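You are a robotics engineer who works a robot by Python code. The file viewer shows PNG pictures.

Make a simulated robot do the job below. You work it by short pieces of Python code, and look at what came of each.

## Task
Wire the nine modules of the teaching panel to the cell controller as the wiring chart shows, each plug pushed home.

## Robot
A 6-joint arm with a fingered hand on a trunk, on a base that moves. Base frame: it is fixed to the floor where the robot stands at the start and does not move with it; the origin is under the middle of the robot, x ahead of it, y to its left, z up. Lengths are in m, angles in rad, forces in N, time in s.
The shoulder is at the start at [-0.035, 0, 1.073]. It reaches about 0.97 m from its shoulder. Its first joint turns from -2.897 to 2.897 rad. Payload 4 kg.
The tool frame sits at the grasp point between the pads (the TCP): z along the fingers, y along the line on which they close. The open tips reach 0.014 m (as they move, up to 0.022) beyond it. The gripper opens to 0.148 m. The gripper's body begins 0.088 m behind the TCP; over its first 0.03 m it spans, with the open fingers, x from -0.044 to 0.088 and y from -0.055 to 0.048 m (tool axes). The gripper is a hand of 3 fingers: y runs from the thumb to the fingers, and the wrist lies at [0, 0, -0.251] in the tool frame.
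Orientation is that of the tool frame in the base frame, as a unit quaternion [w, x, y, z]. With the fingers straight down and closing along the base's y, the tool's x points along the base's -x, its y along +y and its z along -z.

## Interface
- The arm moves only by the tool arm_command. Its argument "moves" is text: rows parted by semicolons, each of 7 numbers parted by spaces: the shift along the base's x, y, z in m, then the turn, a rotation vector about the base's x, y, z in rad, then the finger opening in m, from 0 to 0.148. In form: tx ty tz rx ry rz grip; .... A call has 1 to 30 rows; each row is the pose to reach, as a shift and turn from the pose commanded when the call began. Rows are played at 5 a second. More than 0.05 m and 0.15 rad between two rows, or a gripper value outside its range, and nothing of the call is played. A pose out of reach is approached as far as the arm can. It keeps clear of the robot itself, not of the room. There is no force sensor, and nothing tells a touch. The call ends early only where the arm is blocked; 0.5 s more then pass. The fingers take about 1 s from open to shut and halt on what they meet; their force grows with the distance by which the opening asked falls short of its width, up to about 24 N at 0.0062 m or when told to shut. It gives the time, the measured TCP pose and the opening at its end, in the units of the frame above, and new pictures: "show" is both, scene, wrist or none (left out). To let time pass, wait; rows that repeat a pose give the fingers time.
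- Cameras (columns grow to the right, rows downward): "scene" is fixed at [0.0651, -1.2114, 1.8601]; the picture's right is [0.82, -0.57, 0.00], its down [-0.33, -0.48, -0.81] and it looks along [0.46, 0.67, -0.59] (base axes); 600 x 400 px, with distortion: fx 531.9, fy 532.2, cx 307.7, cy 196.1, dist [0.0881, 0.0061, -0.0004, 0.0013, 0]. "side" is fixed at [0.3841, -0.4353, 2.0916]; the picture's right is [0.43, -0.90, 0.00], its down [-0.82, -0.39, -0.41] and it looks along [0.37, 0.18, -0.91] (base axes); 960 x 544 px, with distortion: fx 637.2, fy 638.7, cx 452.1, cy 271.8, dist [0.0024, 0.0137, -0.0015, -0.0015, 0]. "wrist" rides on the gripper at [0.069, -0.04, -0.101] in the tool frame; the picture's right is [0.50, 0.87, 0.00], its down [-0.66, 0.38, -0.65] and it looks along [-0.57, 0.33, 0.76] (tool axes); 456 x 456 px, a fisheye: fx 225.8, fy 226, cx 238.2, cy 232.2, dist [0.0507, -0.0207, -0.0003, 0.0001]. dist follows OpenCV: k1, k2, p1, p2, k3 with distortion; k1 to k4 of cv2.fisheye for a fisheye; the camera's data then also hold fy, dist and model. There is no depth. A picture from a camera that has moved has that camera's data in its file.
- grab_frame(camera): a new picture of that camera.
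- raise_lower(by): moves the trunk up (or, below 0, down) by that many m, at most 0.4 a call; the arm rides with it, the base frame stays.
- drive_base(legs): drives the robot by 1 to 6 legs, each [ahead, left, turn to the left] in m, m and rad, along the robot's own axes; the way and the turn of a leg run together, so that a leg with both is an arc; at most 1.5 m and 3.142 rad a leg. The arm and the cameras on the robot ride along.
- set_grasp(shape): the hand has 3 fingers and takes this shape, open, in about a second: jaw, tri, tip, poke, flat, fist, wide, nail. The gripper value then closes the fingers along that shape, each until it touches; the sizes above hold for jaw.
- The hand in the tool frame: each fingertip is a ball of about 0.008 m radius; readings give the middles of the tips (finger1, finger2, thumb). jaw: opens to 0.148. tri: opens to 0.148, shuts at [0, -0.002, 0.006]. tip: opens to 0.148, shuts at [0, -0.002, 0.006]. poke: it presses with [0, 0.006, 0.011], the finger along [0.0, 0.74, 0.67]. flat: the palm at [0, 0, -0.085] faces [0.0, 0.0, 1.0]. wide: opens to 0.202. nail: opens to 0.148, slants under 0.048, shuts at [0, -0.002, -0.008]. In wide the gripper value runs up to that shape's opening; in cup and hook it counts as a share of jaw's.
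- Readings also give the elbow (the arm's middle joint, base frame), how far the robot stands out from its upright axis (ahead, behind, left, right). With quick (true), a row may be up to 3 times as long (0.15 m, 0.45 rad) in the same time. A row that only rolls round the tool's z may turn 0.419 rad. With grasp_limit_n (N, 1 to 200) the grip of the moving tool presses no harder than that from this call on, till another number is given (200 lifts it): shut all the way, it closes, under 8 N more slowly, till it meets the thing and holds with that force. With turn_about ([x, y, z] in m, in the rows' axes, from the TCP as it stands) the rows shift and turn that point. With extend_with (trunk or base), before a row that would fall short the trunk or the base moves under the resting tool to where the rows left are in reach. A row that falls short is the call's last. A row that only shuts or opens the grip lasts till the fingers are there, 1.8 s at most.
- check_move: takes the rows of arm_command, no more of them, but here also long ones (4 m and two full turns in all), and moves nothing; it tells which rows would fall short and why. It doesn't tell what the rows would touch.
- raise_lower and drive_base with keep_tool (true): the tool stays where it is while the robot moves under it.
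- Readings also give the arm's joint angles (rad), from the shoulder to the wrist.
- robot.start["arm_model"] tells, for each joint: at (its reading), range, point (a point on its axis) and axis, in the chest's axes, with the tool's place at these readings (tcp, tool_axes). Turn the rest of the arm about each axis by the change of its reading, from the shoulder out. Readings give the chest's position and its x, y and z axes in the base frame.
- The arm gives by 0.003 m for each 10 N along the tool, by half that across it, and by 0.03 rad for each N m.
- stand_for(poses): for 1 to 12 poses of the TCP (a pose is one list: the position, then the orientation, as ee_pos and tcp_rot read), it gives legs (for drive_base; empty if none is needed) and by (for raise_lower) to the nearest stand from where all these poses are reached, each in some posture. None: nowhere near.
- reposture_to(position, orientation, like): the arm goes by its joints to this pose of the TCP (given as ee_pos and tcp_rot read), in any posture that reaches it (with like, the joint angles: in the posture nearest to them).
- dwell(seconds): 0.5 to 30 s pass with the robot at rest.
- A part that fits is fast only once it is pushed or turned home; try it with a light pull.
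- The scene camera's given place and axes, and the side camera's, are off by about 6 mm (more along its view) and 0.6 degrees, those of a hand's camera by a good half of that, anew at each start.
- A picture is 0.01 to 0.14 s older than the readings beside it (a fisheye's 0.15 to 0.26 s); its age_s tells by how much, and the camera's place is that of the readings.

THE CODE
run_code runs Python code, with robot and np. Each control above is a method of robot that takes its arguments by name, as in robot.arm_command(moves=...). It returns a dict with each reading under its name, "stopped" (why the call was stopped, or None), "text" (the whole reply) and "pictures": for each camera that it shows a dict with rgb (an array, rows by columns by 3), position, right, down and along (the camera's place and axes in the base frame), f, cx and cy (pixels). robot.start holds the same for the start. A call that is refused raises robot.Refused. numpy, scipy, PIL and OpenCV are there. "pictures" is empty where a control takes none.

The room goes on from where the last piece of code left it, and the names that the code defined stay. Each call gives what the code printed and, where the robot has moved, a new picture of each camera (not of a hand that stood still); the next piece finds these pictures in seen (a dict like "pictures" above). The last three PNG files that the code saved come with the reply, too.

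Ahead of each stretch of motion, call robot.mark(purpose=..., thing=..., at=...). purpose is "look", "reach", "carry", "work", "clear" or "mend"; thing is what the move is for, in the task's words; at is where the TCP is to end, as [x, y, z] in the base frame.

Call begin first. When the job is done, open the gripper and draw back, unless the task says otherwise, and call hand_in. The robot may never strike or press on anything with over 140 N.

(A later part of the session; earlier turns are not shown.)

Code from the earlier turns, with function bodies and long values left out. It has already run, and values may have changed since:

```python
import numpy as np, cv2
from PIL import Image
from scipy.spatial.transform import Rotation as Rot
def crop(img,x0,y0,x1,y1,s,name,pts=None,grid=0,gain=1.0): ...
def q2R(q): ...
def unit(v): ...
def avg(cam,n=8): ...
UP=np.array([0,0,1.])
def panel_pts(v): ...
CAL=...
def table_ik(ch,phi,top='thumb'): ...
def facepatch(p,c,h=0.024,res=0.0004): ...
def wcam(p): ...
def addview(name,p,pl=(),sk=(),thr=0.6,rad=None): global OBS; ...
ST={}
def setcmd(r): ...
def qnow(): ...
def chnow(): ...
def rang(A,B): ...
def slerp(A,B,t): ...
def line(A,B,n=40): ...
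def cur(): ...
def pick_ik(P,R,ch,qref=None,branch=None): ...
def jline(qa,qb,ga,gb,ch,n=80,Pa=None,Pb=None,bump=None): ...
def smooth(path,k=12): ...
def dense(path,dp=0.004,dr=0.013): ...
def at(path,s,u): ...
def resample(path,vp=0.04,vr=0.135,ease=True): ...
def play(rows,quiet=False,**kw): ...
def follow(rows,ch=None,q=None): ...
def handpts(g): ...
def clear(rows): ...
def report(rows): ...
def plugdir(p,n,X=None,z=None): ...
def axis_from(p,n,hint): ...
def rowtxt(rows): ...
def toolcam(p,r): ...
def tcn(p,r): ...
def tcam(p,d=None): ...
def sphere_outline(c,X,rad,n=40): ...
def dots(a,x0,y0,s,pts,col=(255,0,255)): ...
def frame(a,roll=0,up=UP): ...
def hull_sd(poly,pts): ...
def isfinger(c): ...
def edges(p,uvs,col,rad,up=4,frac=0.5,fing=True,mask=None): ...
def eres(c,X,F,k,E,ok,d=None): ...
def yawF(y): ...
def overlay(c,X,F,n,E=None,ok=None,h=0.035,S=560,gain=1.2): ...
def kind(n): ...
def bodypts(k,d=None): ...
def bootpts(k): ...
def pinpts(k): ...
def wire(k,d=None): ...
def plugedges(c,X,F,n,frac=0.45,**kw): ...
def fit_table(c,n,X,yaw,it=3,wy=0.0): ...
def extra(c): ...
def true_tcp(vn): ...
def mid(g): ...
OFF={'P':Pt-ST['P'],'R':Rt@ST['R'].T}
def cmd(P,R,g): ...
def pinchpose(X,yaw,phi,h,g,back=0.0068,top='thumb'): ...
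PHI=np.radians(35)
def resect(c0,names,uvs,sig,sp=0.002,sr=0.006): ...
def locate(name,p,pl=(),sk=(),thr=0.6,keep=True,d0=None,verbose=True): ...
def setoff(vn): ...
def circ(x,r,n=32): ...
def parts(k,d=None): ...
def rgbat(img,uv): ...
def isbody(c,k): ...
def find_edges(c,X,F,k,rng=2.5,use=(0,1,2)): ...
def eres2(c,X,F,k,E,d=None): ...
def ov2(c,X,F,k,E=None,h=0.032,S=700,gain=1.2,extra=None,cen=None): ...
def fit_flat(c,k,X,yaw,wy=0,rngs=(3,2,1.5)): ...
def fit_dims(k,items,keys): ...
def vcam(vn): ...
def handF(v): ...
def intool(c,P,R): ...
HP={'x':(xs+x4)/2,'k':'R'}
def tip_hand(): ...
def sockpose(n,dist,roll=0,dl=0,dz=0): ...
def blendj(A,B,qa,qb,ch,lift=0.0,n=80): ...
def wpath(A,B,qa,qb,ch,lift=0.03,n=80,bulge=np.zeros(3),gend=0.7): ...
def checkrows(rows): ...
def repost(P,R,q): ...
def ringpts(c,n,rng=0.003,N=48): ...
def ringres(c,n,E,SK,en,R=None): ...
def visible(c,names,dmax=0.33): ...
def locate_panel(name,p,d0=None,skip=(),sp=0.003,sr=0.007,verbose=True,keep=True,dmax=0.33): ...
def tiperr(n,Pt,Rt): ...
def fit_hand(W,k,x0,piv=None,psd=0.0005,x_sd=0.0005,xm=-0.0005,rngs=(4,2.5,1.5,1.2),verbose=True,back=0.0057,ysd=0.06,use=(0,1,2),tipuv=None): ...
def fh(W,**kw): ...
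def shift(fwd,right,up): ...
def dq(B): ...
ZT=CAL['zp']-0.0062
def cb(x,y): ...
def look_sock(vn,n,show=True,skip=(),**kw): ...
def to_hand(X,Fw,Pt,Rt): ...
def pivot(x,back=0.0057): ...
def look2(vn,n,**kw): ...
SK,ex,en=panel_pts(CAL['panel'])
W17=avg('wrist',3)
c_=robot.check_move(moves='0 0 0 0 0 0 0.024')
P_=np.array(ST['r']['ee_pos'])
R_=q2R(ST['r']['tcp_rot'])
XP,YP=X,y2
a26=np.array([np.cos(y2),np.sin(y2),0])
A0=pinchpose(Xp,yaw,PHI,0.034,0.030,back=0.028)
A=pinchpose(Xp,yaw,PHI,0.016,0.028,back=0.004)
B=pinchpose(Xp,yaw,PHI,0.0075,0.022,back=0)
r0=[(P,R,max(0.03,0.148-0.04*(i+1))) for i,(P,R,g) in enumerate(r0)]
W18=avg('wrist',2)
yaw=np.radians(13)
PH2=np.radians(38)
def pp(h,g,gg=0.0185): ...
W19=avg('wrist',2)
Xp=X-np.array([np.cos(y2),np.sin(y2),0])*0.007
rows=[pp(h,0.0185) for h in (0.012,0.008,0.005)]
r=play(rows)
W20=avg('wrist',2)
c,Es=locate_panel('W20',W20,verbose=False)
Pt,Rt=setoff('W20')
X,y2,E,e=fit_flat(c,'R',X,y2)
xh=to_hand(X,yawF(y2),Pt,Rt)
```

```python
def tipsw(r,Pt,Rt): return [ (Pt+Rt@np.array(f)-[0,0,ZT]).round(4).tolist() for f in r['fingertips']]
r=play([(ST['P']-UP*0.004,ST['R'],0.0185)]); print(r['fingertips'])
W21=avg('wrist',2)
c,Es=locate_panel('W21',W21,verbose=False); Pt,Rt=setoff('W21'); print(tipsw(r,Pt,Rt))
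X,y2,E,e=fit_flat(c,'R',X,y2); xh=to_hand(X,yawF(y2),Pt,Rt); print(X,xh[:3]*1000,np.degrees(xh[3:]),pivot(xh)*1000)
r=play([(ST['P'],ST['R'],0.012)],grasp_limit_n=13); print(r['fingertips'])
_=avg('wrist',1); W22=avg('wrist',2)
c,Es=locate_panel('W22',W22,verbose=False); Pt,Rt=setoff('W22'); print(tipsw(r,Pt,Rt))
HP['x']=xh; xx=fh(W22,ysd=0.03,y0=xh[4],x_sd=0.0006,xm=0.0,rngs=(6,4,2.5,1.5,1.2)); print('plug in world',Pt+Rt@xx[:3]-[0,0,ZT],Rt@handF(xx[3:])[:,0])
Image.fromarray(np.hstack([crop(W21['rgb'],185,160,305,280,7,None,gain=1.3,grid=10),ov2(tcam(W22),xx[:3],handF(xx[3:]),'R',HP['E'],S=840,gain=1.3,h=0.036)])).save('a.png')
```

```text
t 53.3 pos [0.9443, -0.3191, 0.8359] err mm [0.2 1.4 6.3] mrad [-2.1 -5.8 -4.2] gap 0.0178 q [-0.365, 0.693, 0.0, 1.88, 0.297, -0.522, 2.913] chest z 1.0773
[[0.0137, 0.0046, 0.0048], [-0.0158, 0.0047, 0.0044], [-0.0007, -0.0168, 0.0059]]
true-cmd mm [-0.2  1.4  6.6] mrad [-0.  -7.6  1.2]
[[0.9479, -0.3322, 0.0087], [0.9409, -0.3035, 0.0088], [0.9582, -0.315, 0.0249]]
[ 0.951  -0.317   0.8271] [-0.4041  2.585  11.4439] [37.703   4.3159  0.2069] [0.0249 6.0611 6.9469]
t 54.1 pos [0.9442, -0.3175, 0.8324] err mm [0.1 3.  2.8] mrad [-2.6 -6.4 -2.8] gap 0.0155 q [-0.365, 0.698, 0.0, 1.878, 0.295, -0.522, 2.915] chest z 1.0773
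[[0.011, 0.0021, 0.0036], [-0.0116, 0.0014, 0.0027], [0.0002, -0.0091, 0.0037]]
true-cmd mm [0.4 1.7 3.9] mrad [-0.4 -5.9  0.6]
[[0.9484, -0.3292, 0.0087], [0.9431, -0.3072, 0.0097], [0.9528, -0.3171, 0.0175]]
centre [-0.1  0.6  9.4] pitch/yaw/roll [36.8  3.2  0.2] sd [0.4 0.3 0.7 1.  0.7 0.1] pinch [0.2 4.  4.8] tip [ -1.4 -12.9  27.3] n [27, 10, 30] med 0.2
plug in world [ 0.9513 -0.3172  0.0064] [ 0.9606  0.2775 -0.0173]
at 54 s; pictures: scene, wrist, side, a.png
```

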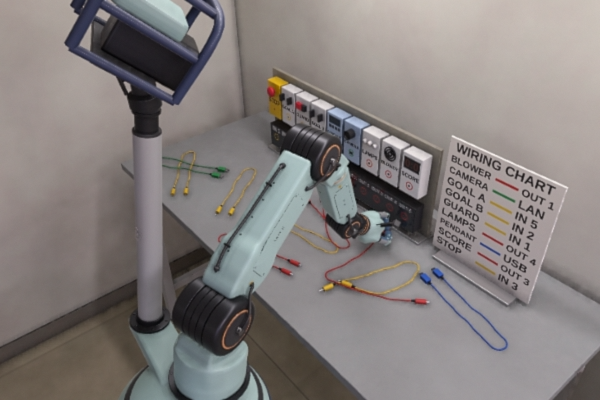

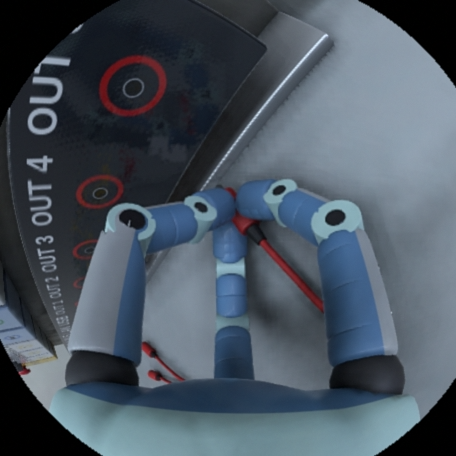

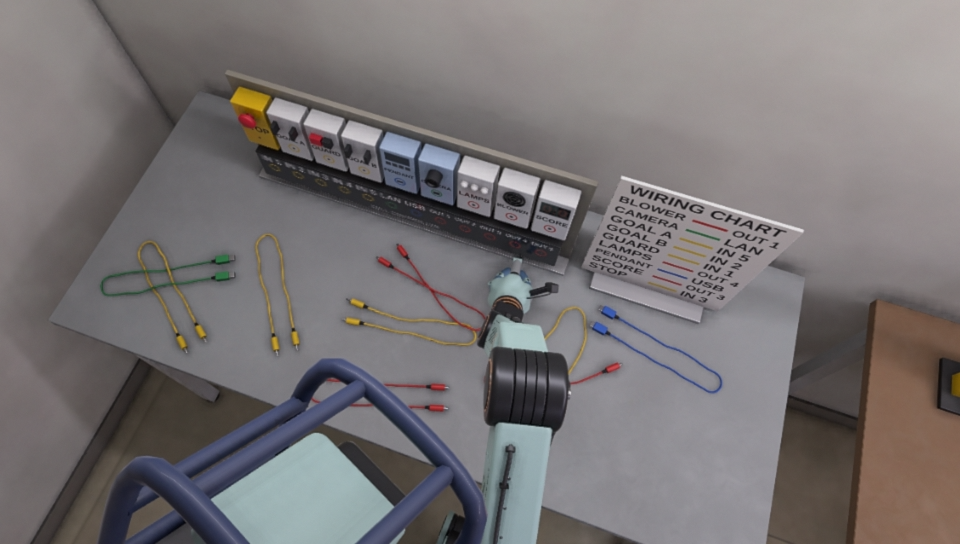

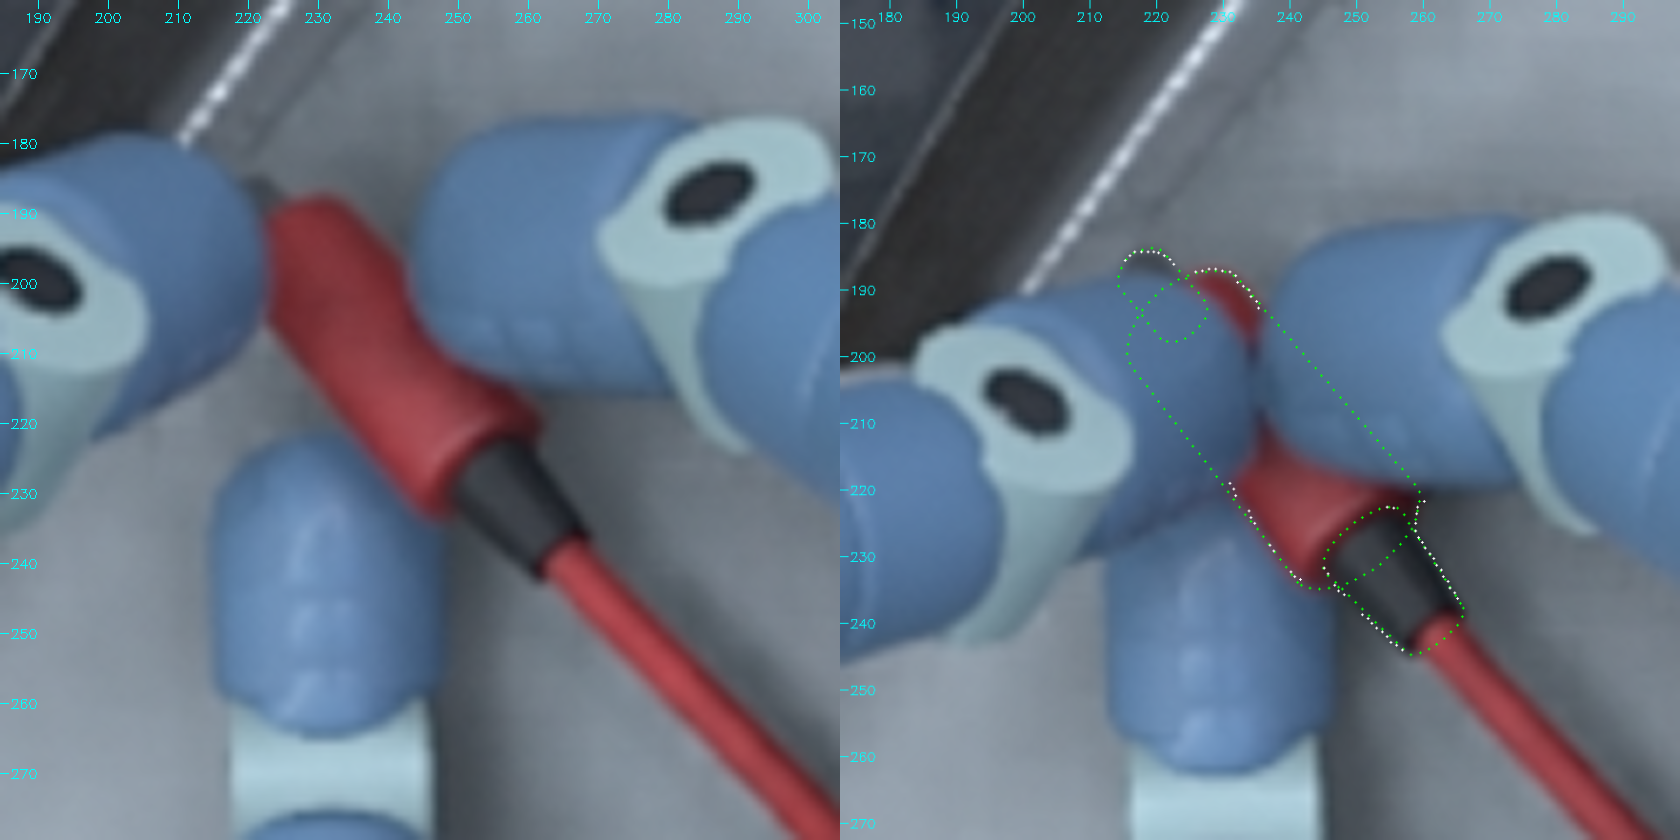

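```python
X22,y22,E22,e22=fit_flat(c,'R',X,y2); x22=to_hand(X22,yawF(y22),Pt,Rt); print(x22[:3]*1000,np.degrees(x22[3:]))
HP.update(x=x22,piv=pivot(x22),y0=x22[4])
g=ST['g']; OFF['P']=np.array([-0.0006,0.001,0.002]); OFF['R']=Rot.from_rotvec([0.006,-0.004,-0.003]).as_matrix()
A=cmd(*sockpose('OUT4',0.028),g); B=cmd(*sockpose('OUT4',0.012),g)
M=(ST['P']+UP*0.022-en*0.008,ST['R'],g)
rows=resample(smooth(dense(line(cur(),M)+line(M,A)[1:]+line(A,B)[1:],dp=0.002),14),vp=0.016,vr=0.06); Q=report(rows)
robot.mark(purpose='carry',thing='red lead plug to OUT 4',at=list(map(float,B[0])))
r=play(rows); print(r['fingertips'])
e=look2('W23','OUT4',psd=0.001,rngs=(6,4,2.5,1.5,1.2),use=(0,1,2))
```

```text
[-0.21    0.6727  9.4933] [37.7935  2.5098  0.2045]
rows 8 clear table/panel/chart/wall [-0.005  0.013  0.108  0.905]
 margin 0.07 max dq [0.03 0.03 0.   0.03 0.15 0.01 0.1 ] end q [-0.47  0.57  0.    1.88  0.86 -0.5   2.54]
t 56.2 pos [0.9366, -0.3029, 0.8998] err mm [0.4 0.7 1.2] mrad [ 2.9  0.9 -3.8] gap 0.0152 q [-0.475, 0.569, 0.0, 1.869, 0.873, -0.492, 2.525] chest z 1.0786
[[0.0115, 0.0029, 0.0032], [-0.0126, 0.0035, 0.0042], [0.0002, -0.0091, 0.0037]]
true-cmd mm [0.2 1.5 1.6] mrad [ 4.7  1.9 -2.4]
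centre [-0.1  1.6 10. ] pitch/yaw/roll [35.9  2.6  0.2] sd [0.4 0.3 0.6 1.  0.5 0.1] pinch [0.2 4.9 5.4] tip [ -1.1 -11.6  28.1] n [17, 0, 38] med 0.13
tip: gap 11.44 right -0.37 up -2.28 mm | axis right -0.1 up -2.2 roll 0.0 deg
at 56 s; pictures: scene, wrist, side, a.png
```

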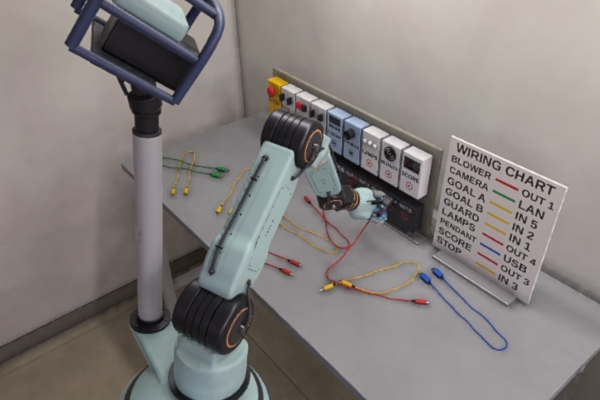

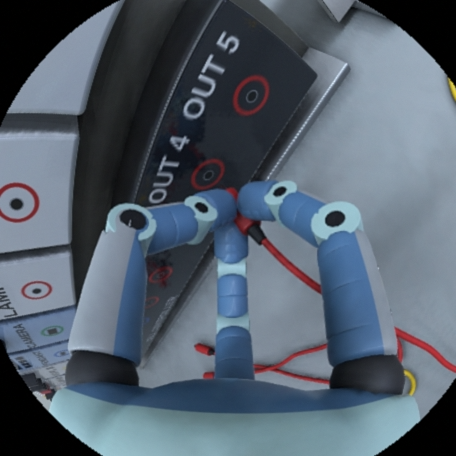

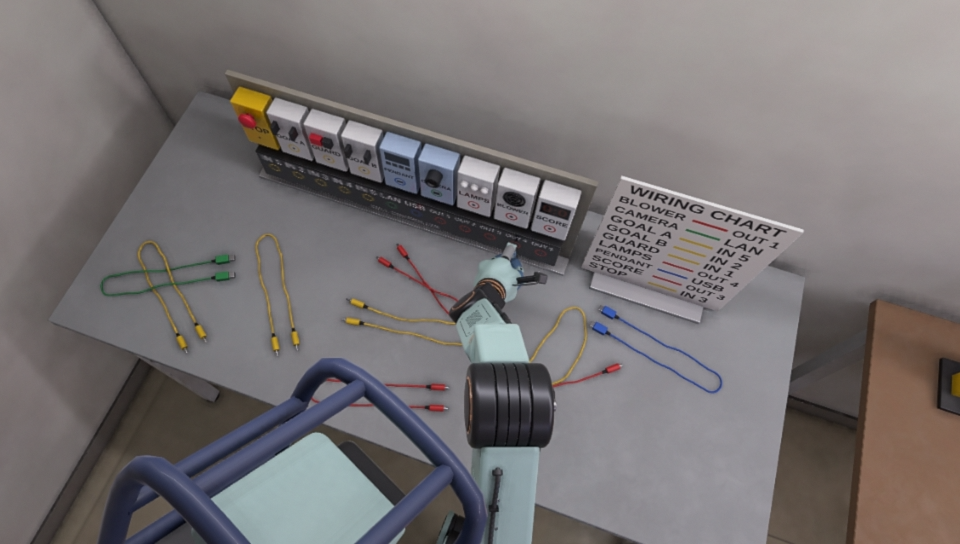

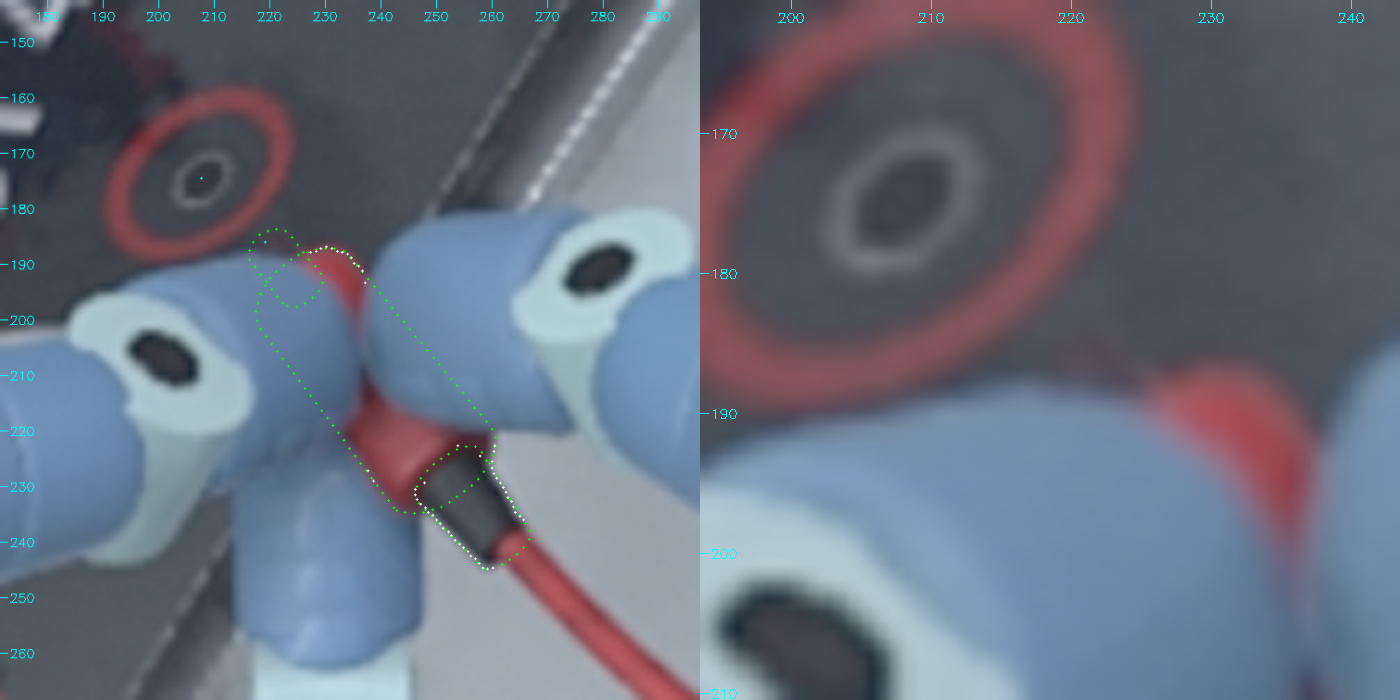

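```python
HP['piv']=pivot(HP['x'])
B=shift(e[0]-0.0025,-e[1],-e[2]); A=((ST['P']+B[0])/2,B[1],B[2]); print(dq(B))
robot.mark(purpose='work',thing='red plug into OUT 4',at=list(map(float,B[0])))
r=play([A,B]); print(r['fingertips'])
e=look2('W24','OUT4',psd=0.0006)
```

```text
[  6.8   8.2   0.  -30.6  21.5  17.9 -30.2]
t 57.1 pos [0.947, -0.3018, 0.9021] err mm [1.8 1.3 1.2] mrad [ 2.9  0.9 -3.8] gap 0.0144 q [-0.469, 0.578, 0.0, 1.838, 0.899, -0.475, 2.491] chest z 1.0786
[[0.0115, 0.0029, 0.0032], [-0.0126, 0.0035, 0.0042], [-0.0004, -0.0073, 0.003]]
true-cmd mm [0.8 1.4 2.1] mrad [ 5.3 -0.2 -3.5]
centre [-0.2  1.8  9.9] pitch/yaw/roll [36.3  2.4  0.2] sd [0.3 0.3 0.4 1.1 0.5 0.1] pinch [0.1 5.2 5.3] tip [ -1.1 -11.4  28. ] n [19, 0, 38] med 0.14
tip: gap 2.10 right 0.20 up 0.53 mm | axis right 0.1 up -1.8 roll 0.0 deg
at 57 s; pictures: scene, wrist, side, a.png
```

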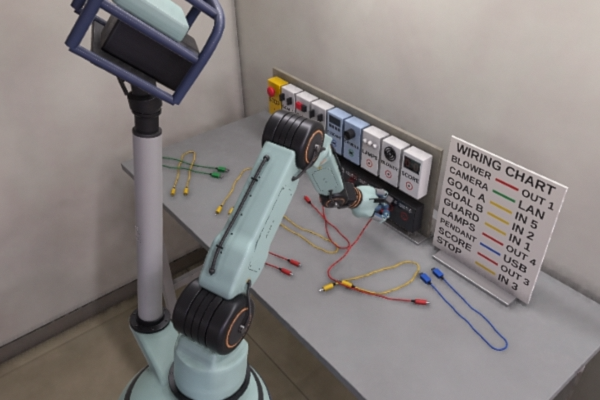

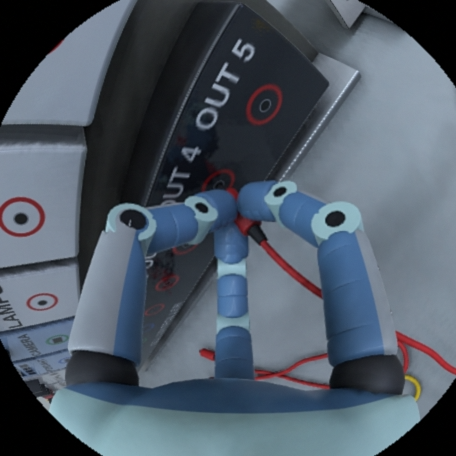

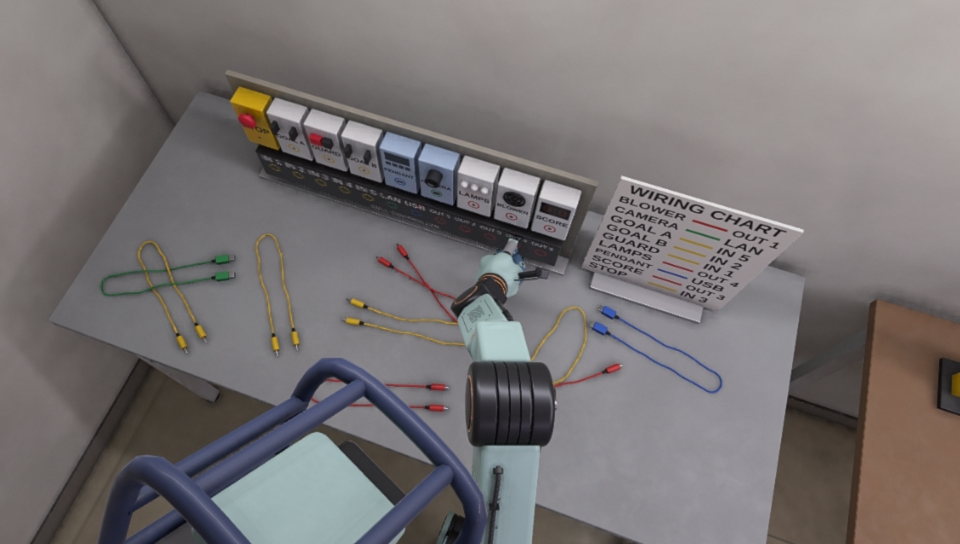

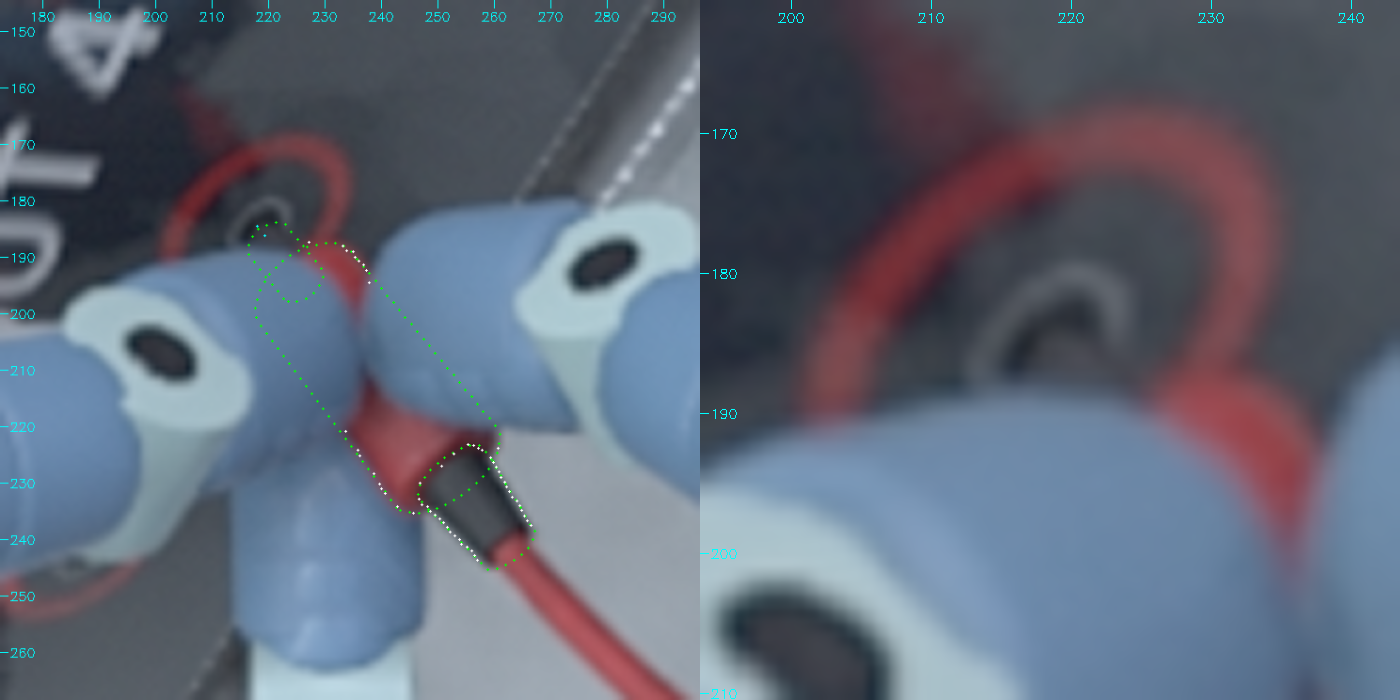

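```python
A=shift(0.002,-e[1],-e[2]); B=shift(0.0045,-e[1],-e[2])
r=play([A,B]); print(r['fingertips'])
e=look2('W25','OUT4',psd=0.0015)
```

```text
t 58.1 pos [0.9496, -0.3011, 0.9029] err mm [-0.   1.3  2.5] mrad [ 2.9  0.9 -3.8] gap 0.0145 q [-0.468, 0.581, 0.0, 1.826, 0.909, -0.469, 2.478] chest z 1.0786
[[0.0109, 0.0036, 0.0039], [-0.0118, 0.004, 0.0041], [-0.0001, -0.0085, 0.0023]]
true-cmd mm [-1.1  1.4  2.3] mrad [ 4.7  0.3 -2.7]
centre [-0.1  2.8  9.8] pitch/yaw/roll [35.2  2.3  0.2] sd [0.5 0.5 0.8 1.1 0.5 0.1] pinch [0.1 6.1 5.2] tip [ -1.  -10.1  28.2] n [21, 0, 38] med 0.19
tip: gap 0.14 right -0.17 up -1.04 mm | axis right 0.2 up -2.8 roll 0.1 deg
at 58 s; pictures: scene, wrist, side, a.png
```

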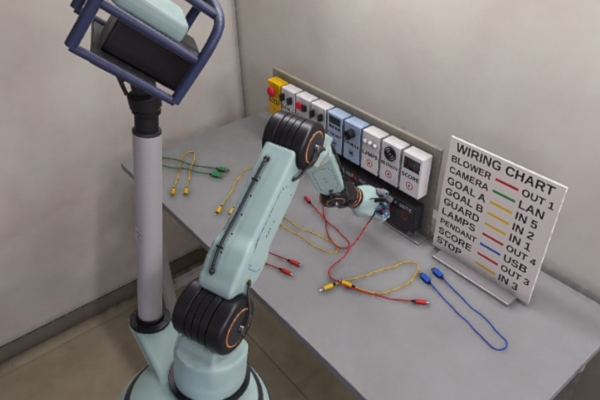

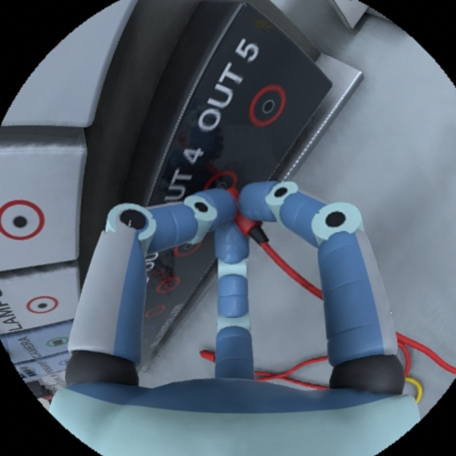

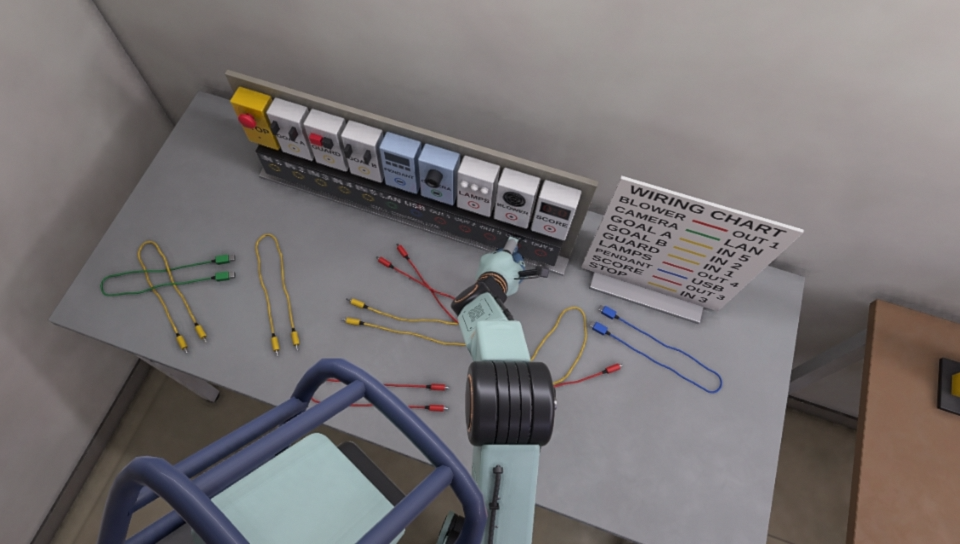

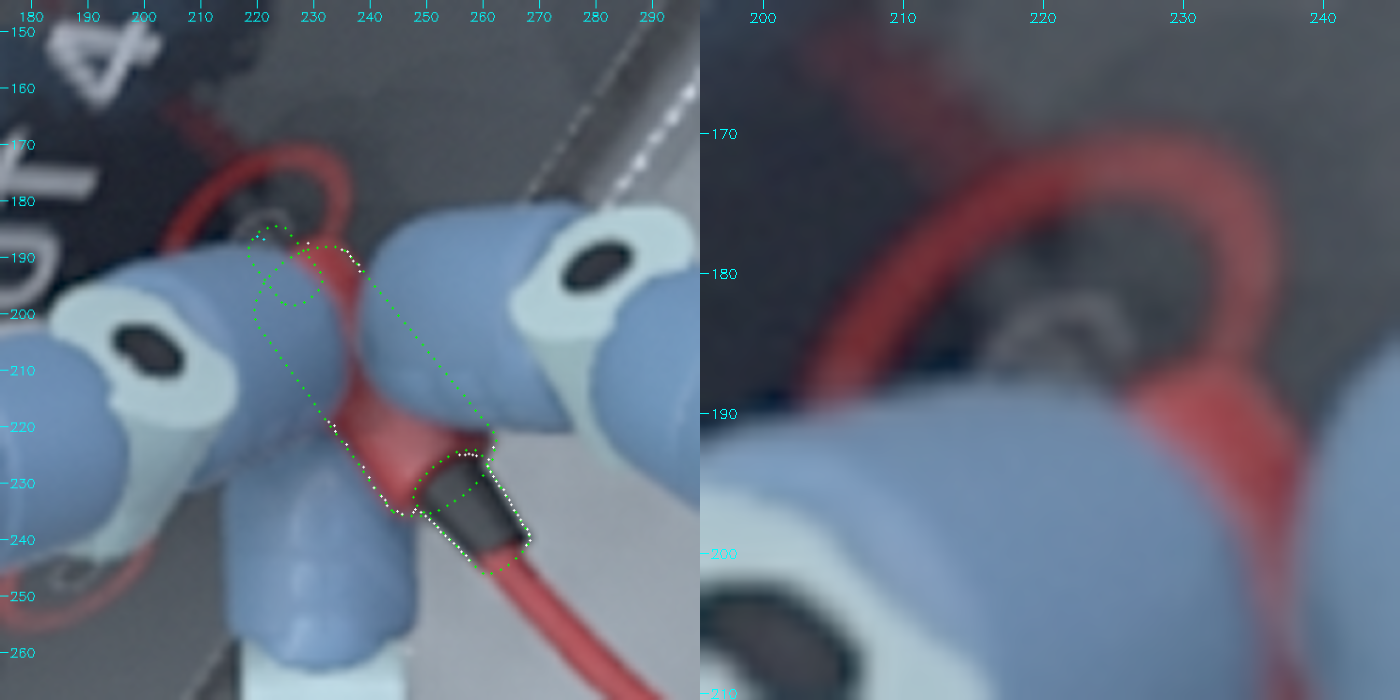

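```python
HP['piv']=pivot(HP['x'])
B=shift(0.0025,0,0.0005)
r=play([B]); print(r['fingertips'])
e=look2('W26','OUT4',psd=0.0015)
```

```text
t 58.8 pos [0.9513, -0.2989, 0.9028] err mm [-0.8  3.3  1.9] mrad [ 3.5  2.8 -1.9] gap 0.0148 q [-0.468, 0.585, 0.0, 1.819, 0.92, -0.464, 2.466] chest z 1.0786
[[0.0099, 0.0038, 0.0037], [-0.0115, 0.0036, 0.0035], [-0.0001, -0.0073, 0.0019]]
true-cmd mm [-2.5  1.8  2.5] mrad [ 4.4  1.2 -2.2]
centre [-0.7  3.5 10.2] pitch/yaw/roll [32.5  2.3  0.2] sd [0.6 0.5 0.8 1.2 0.6 0.1] pinch [-0.5  6.5  5.4] tip [-1.6 -8.6 29.2] n [17, 0, 43] med 0.17
tip: gap -0.87 right -1.31 up -2.15 mm | axis right 0.2 up -5.6 roll 0.2 deg
at 59 s; pictures: scene, wrist, side, a.png
```

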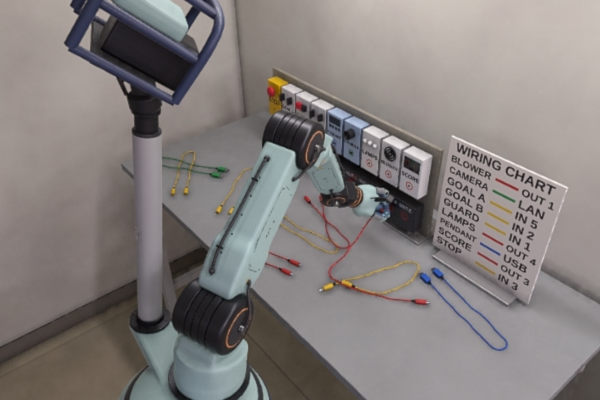

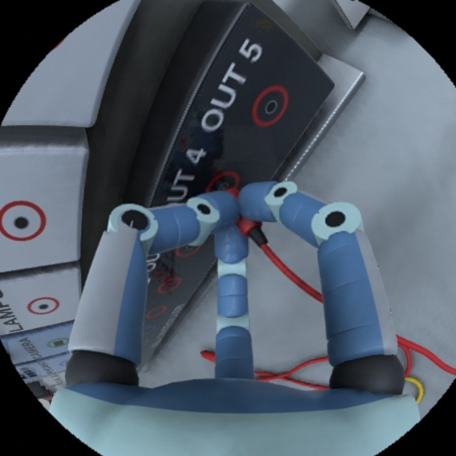

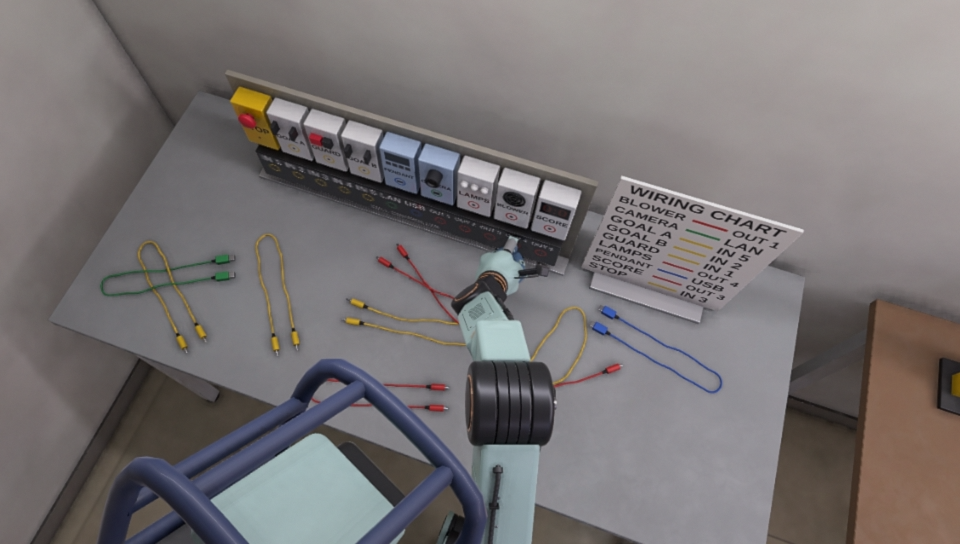

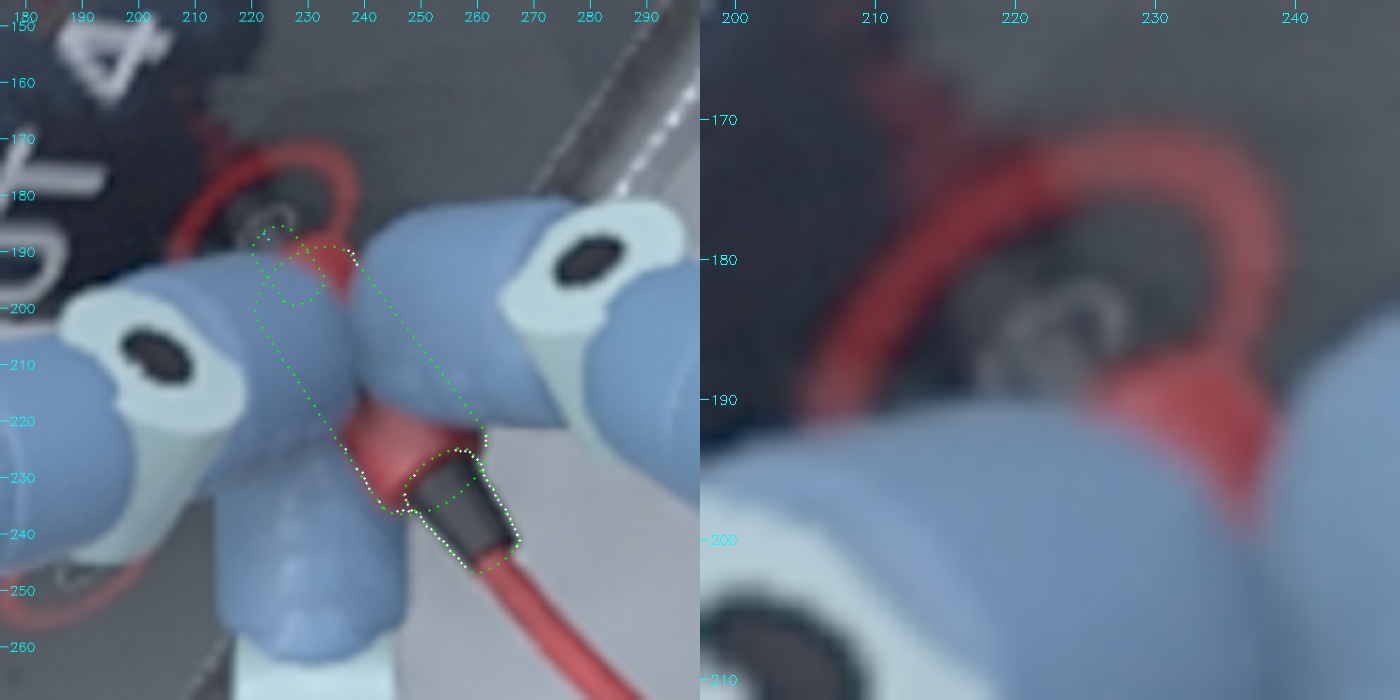

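```python
W26=avg('wrist',8); c=vcam('W26'); c['rgb']=W26['rgb']; SK,ex,en=panel_pts(CAL['panel'])
def rect(c,n,h=0.014,res=0.00004,gain=2.0):
    a,g=facepatch(c,SK[n],h,res); a=np.clip(a,0,255); lo=np.percentile(a,1); a=np.clip((a-lo)*2.2,0,255).astype(np.uint8)
    m=len(g)//2
    for k in range(-6,7): 
        cv2.circle(a,(m+int(k*0.001/res),m),1,(0,255,0),-1); cv2.circle(a,(m,m+int(k*0.001/res)),1,(0,255,0),-1)
    return a
Image.fromarray(np.vstack([np.hstack([rect(c,'OUT4',0.01),rect(c,'OUT5',0.01),rect(c,'BLOWER',0.01)]),np.hstack([rect(vcam('W24'),'OUT4',0.01),rect(vcam('W25'),'OUT4',0.01),rect(vcam('W9'),'OUT4',0.01)])])).save('a.png')
v=unit(SK['OUT4']-c['position']); print('ray in panel axes (right,up,in)',v@ex,v[2],v@en)
crop(W26['rgb'],195,160,285,255,10,'b.png',gain=1.5,grid=10);
```

```text
ray in panel axes (right,up,in) -0.43100305316213333 -0.6832973073567129 0.5893565626375814
at 59 s; pictures: a.png, b.png
```

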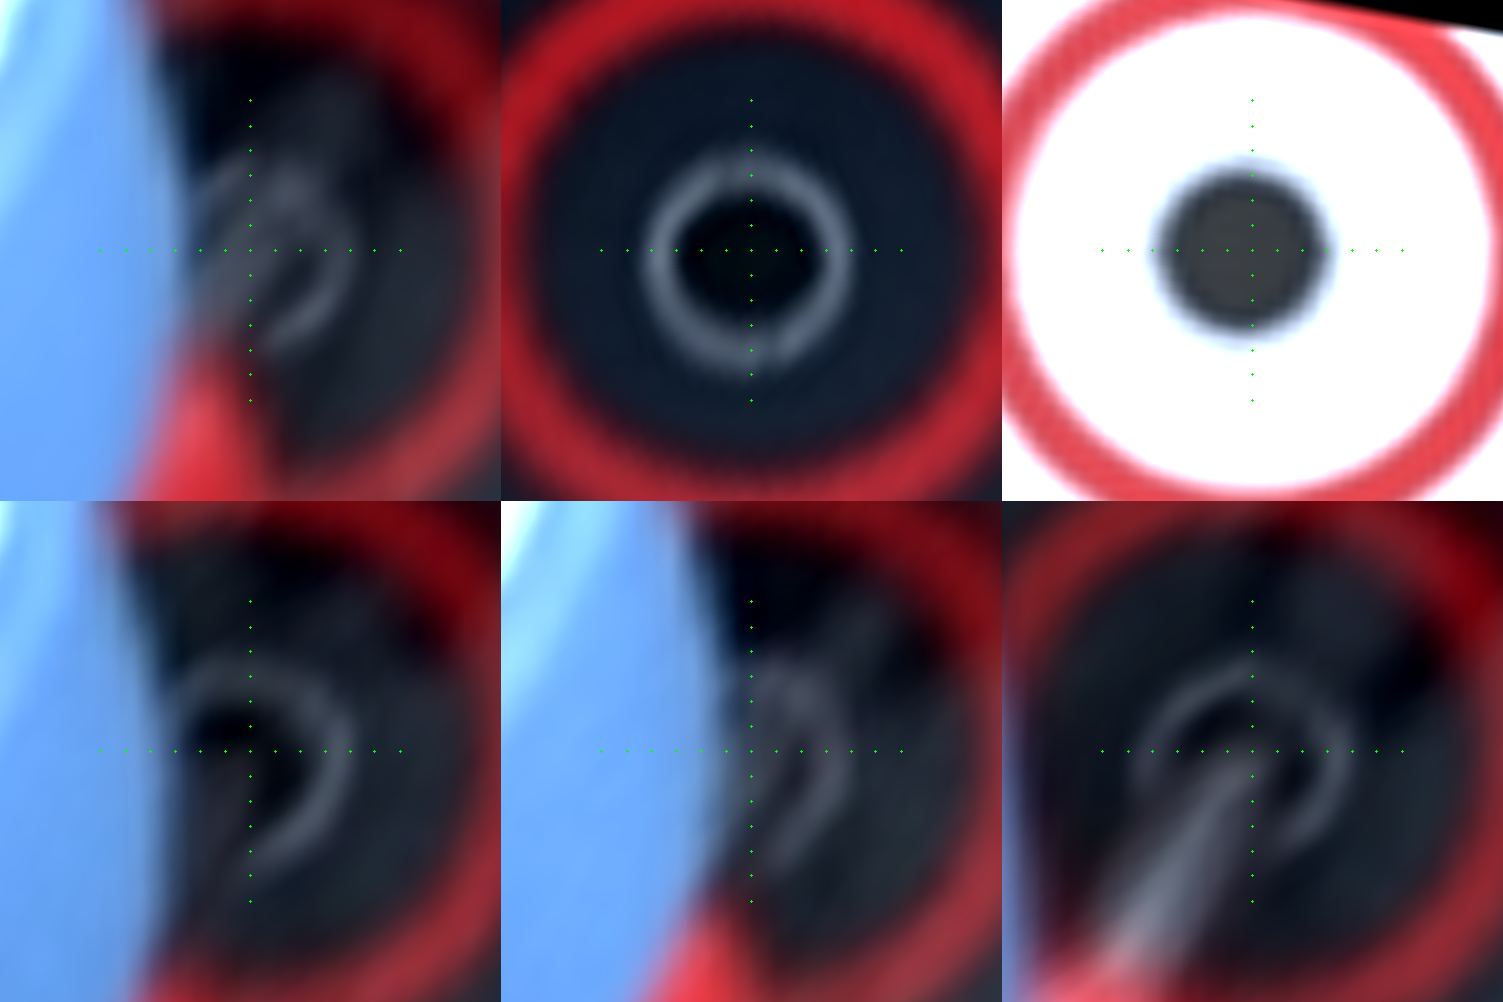

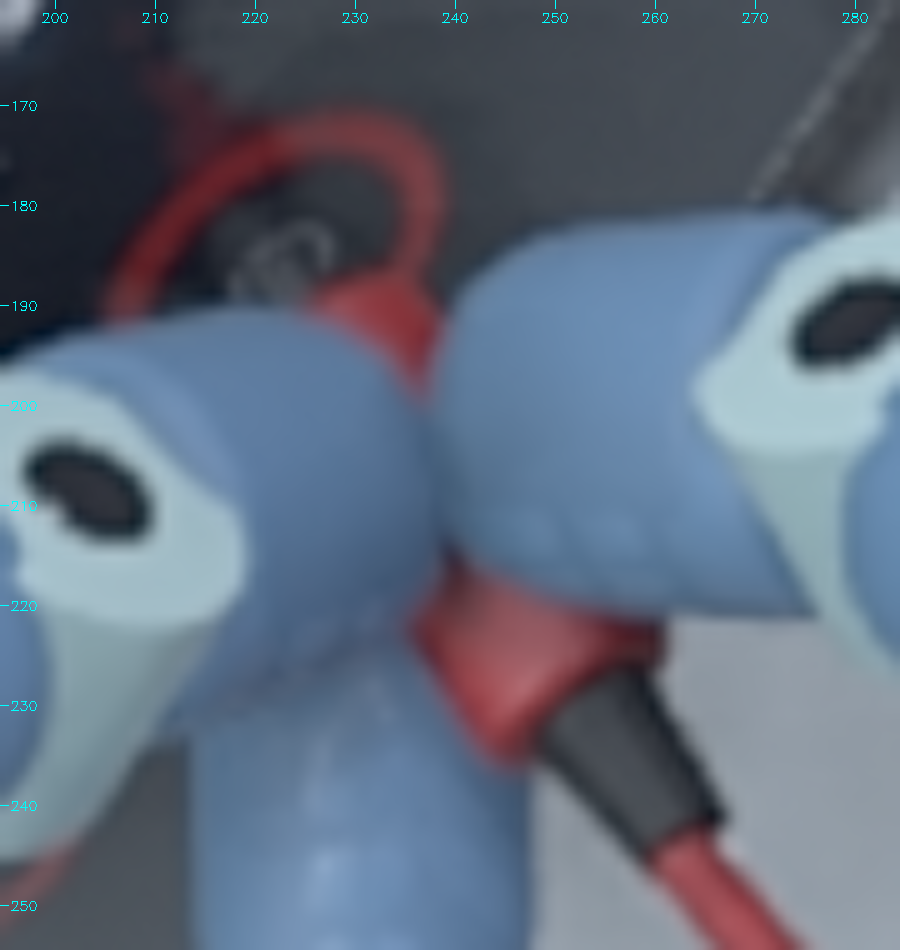

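```python
HP['piv']=pivot(HP['x'])
B=shift(0.003,0.0003,-0.0015)
r=play([B]); print(r['fingertips'])
e=look2('W27','OUT4',psd=0.0015)
Image.fromarray(np.hstack([rect(vcam('W26'),'OUT4',0.012),rect(vcam('W27'),'OUT4',0.012)])).save('b.png')
```

```text
t 59.5 pos [0.9521, -0.2997, 0.9027] err mm [-3.   2.5  3.3] mrad [ 2.2  4.1 -2.6] gap 0.0148 q [-0.464, 0.59, 0.0, 1.81, 0.918, -0.461, 2.466] chest z 1.0786
[[0.0099, 0.0038, 0.0037], [-0.0123, 0.0037, 0.0032], [-0.0006, -0.0058, 0.0005]]
true-cmd mm [-3.4  1.9  2.5] mrad [ 4.6  3.3 -1.9]
centre [-0.8  3.9  9.9] pitch/yaw/roll [35.2  2.3  0.2] sd [0.6 0.6 0.8 1.2 0.6 0.1] pinch [-0.6  7.2  5.3] tip [-1.7 -9.1 28.3] n [20, 0, 40] med 0.19
tip: gap -2.52 right -1.29 up -2.83 mm | axis right 0.1 up -3.0 roll 0.1 deg
at 59 s; pictures: scene, wrist, side, a.png, b.png
```

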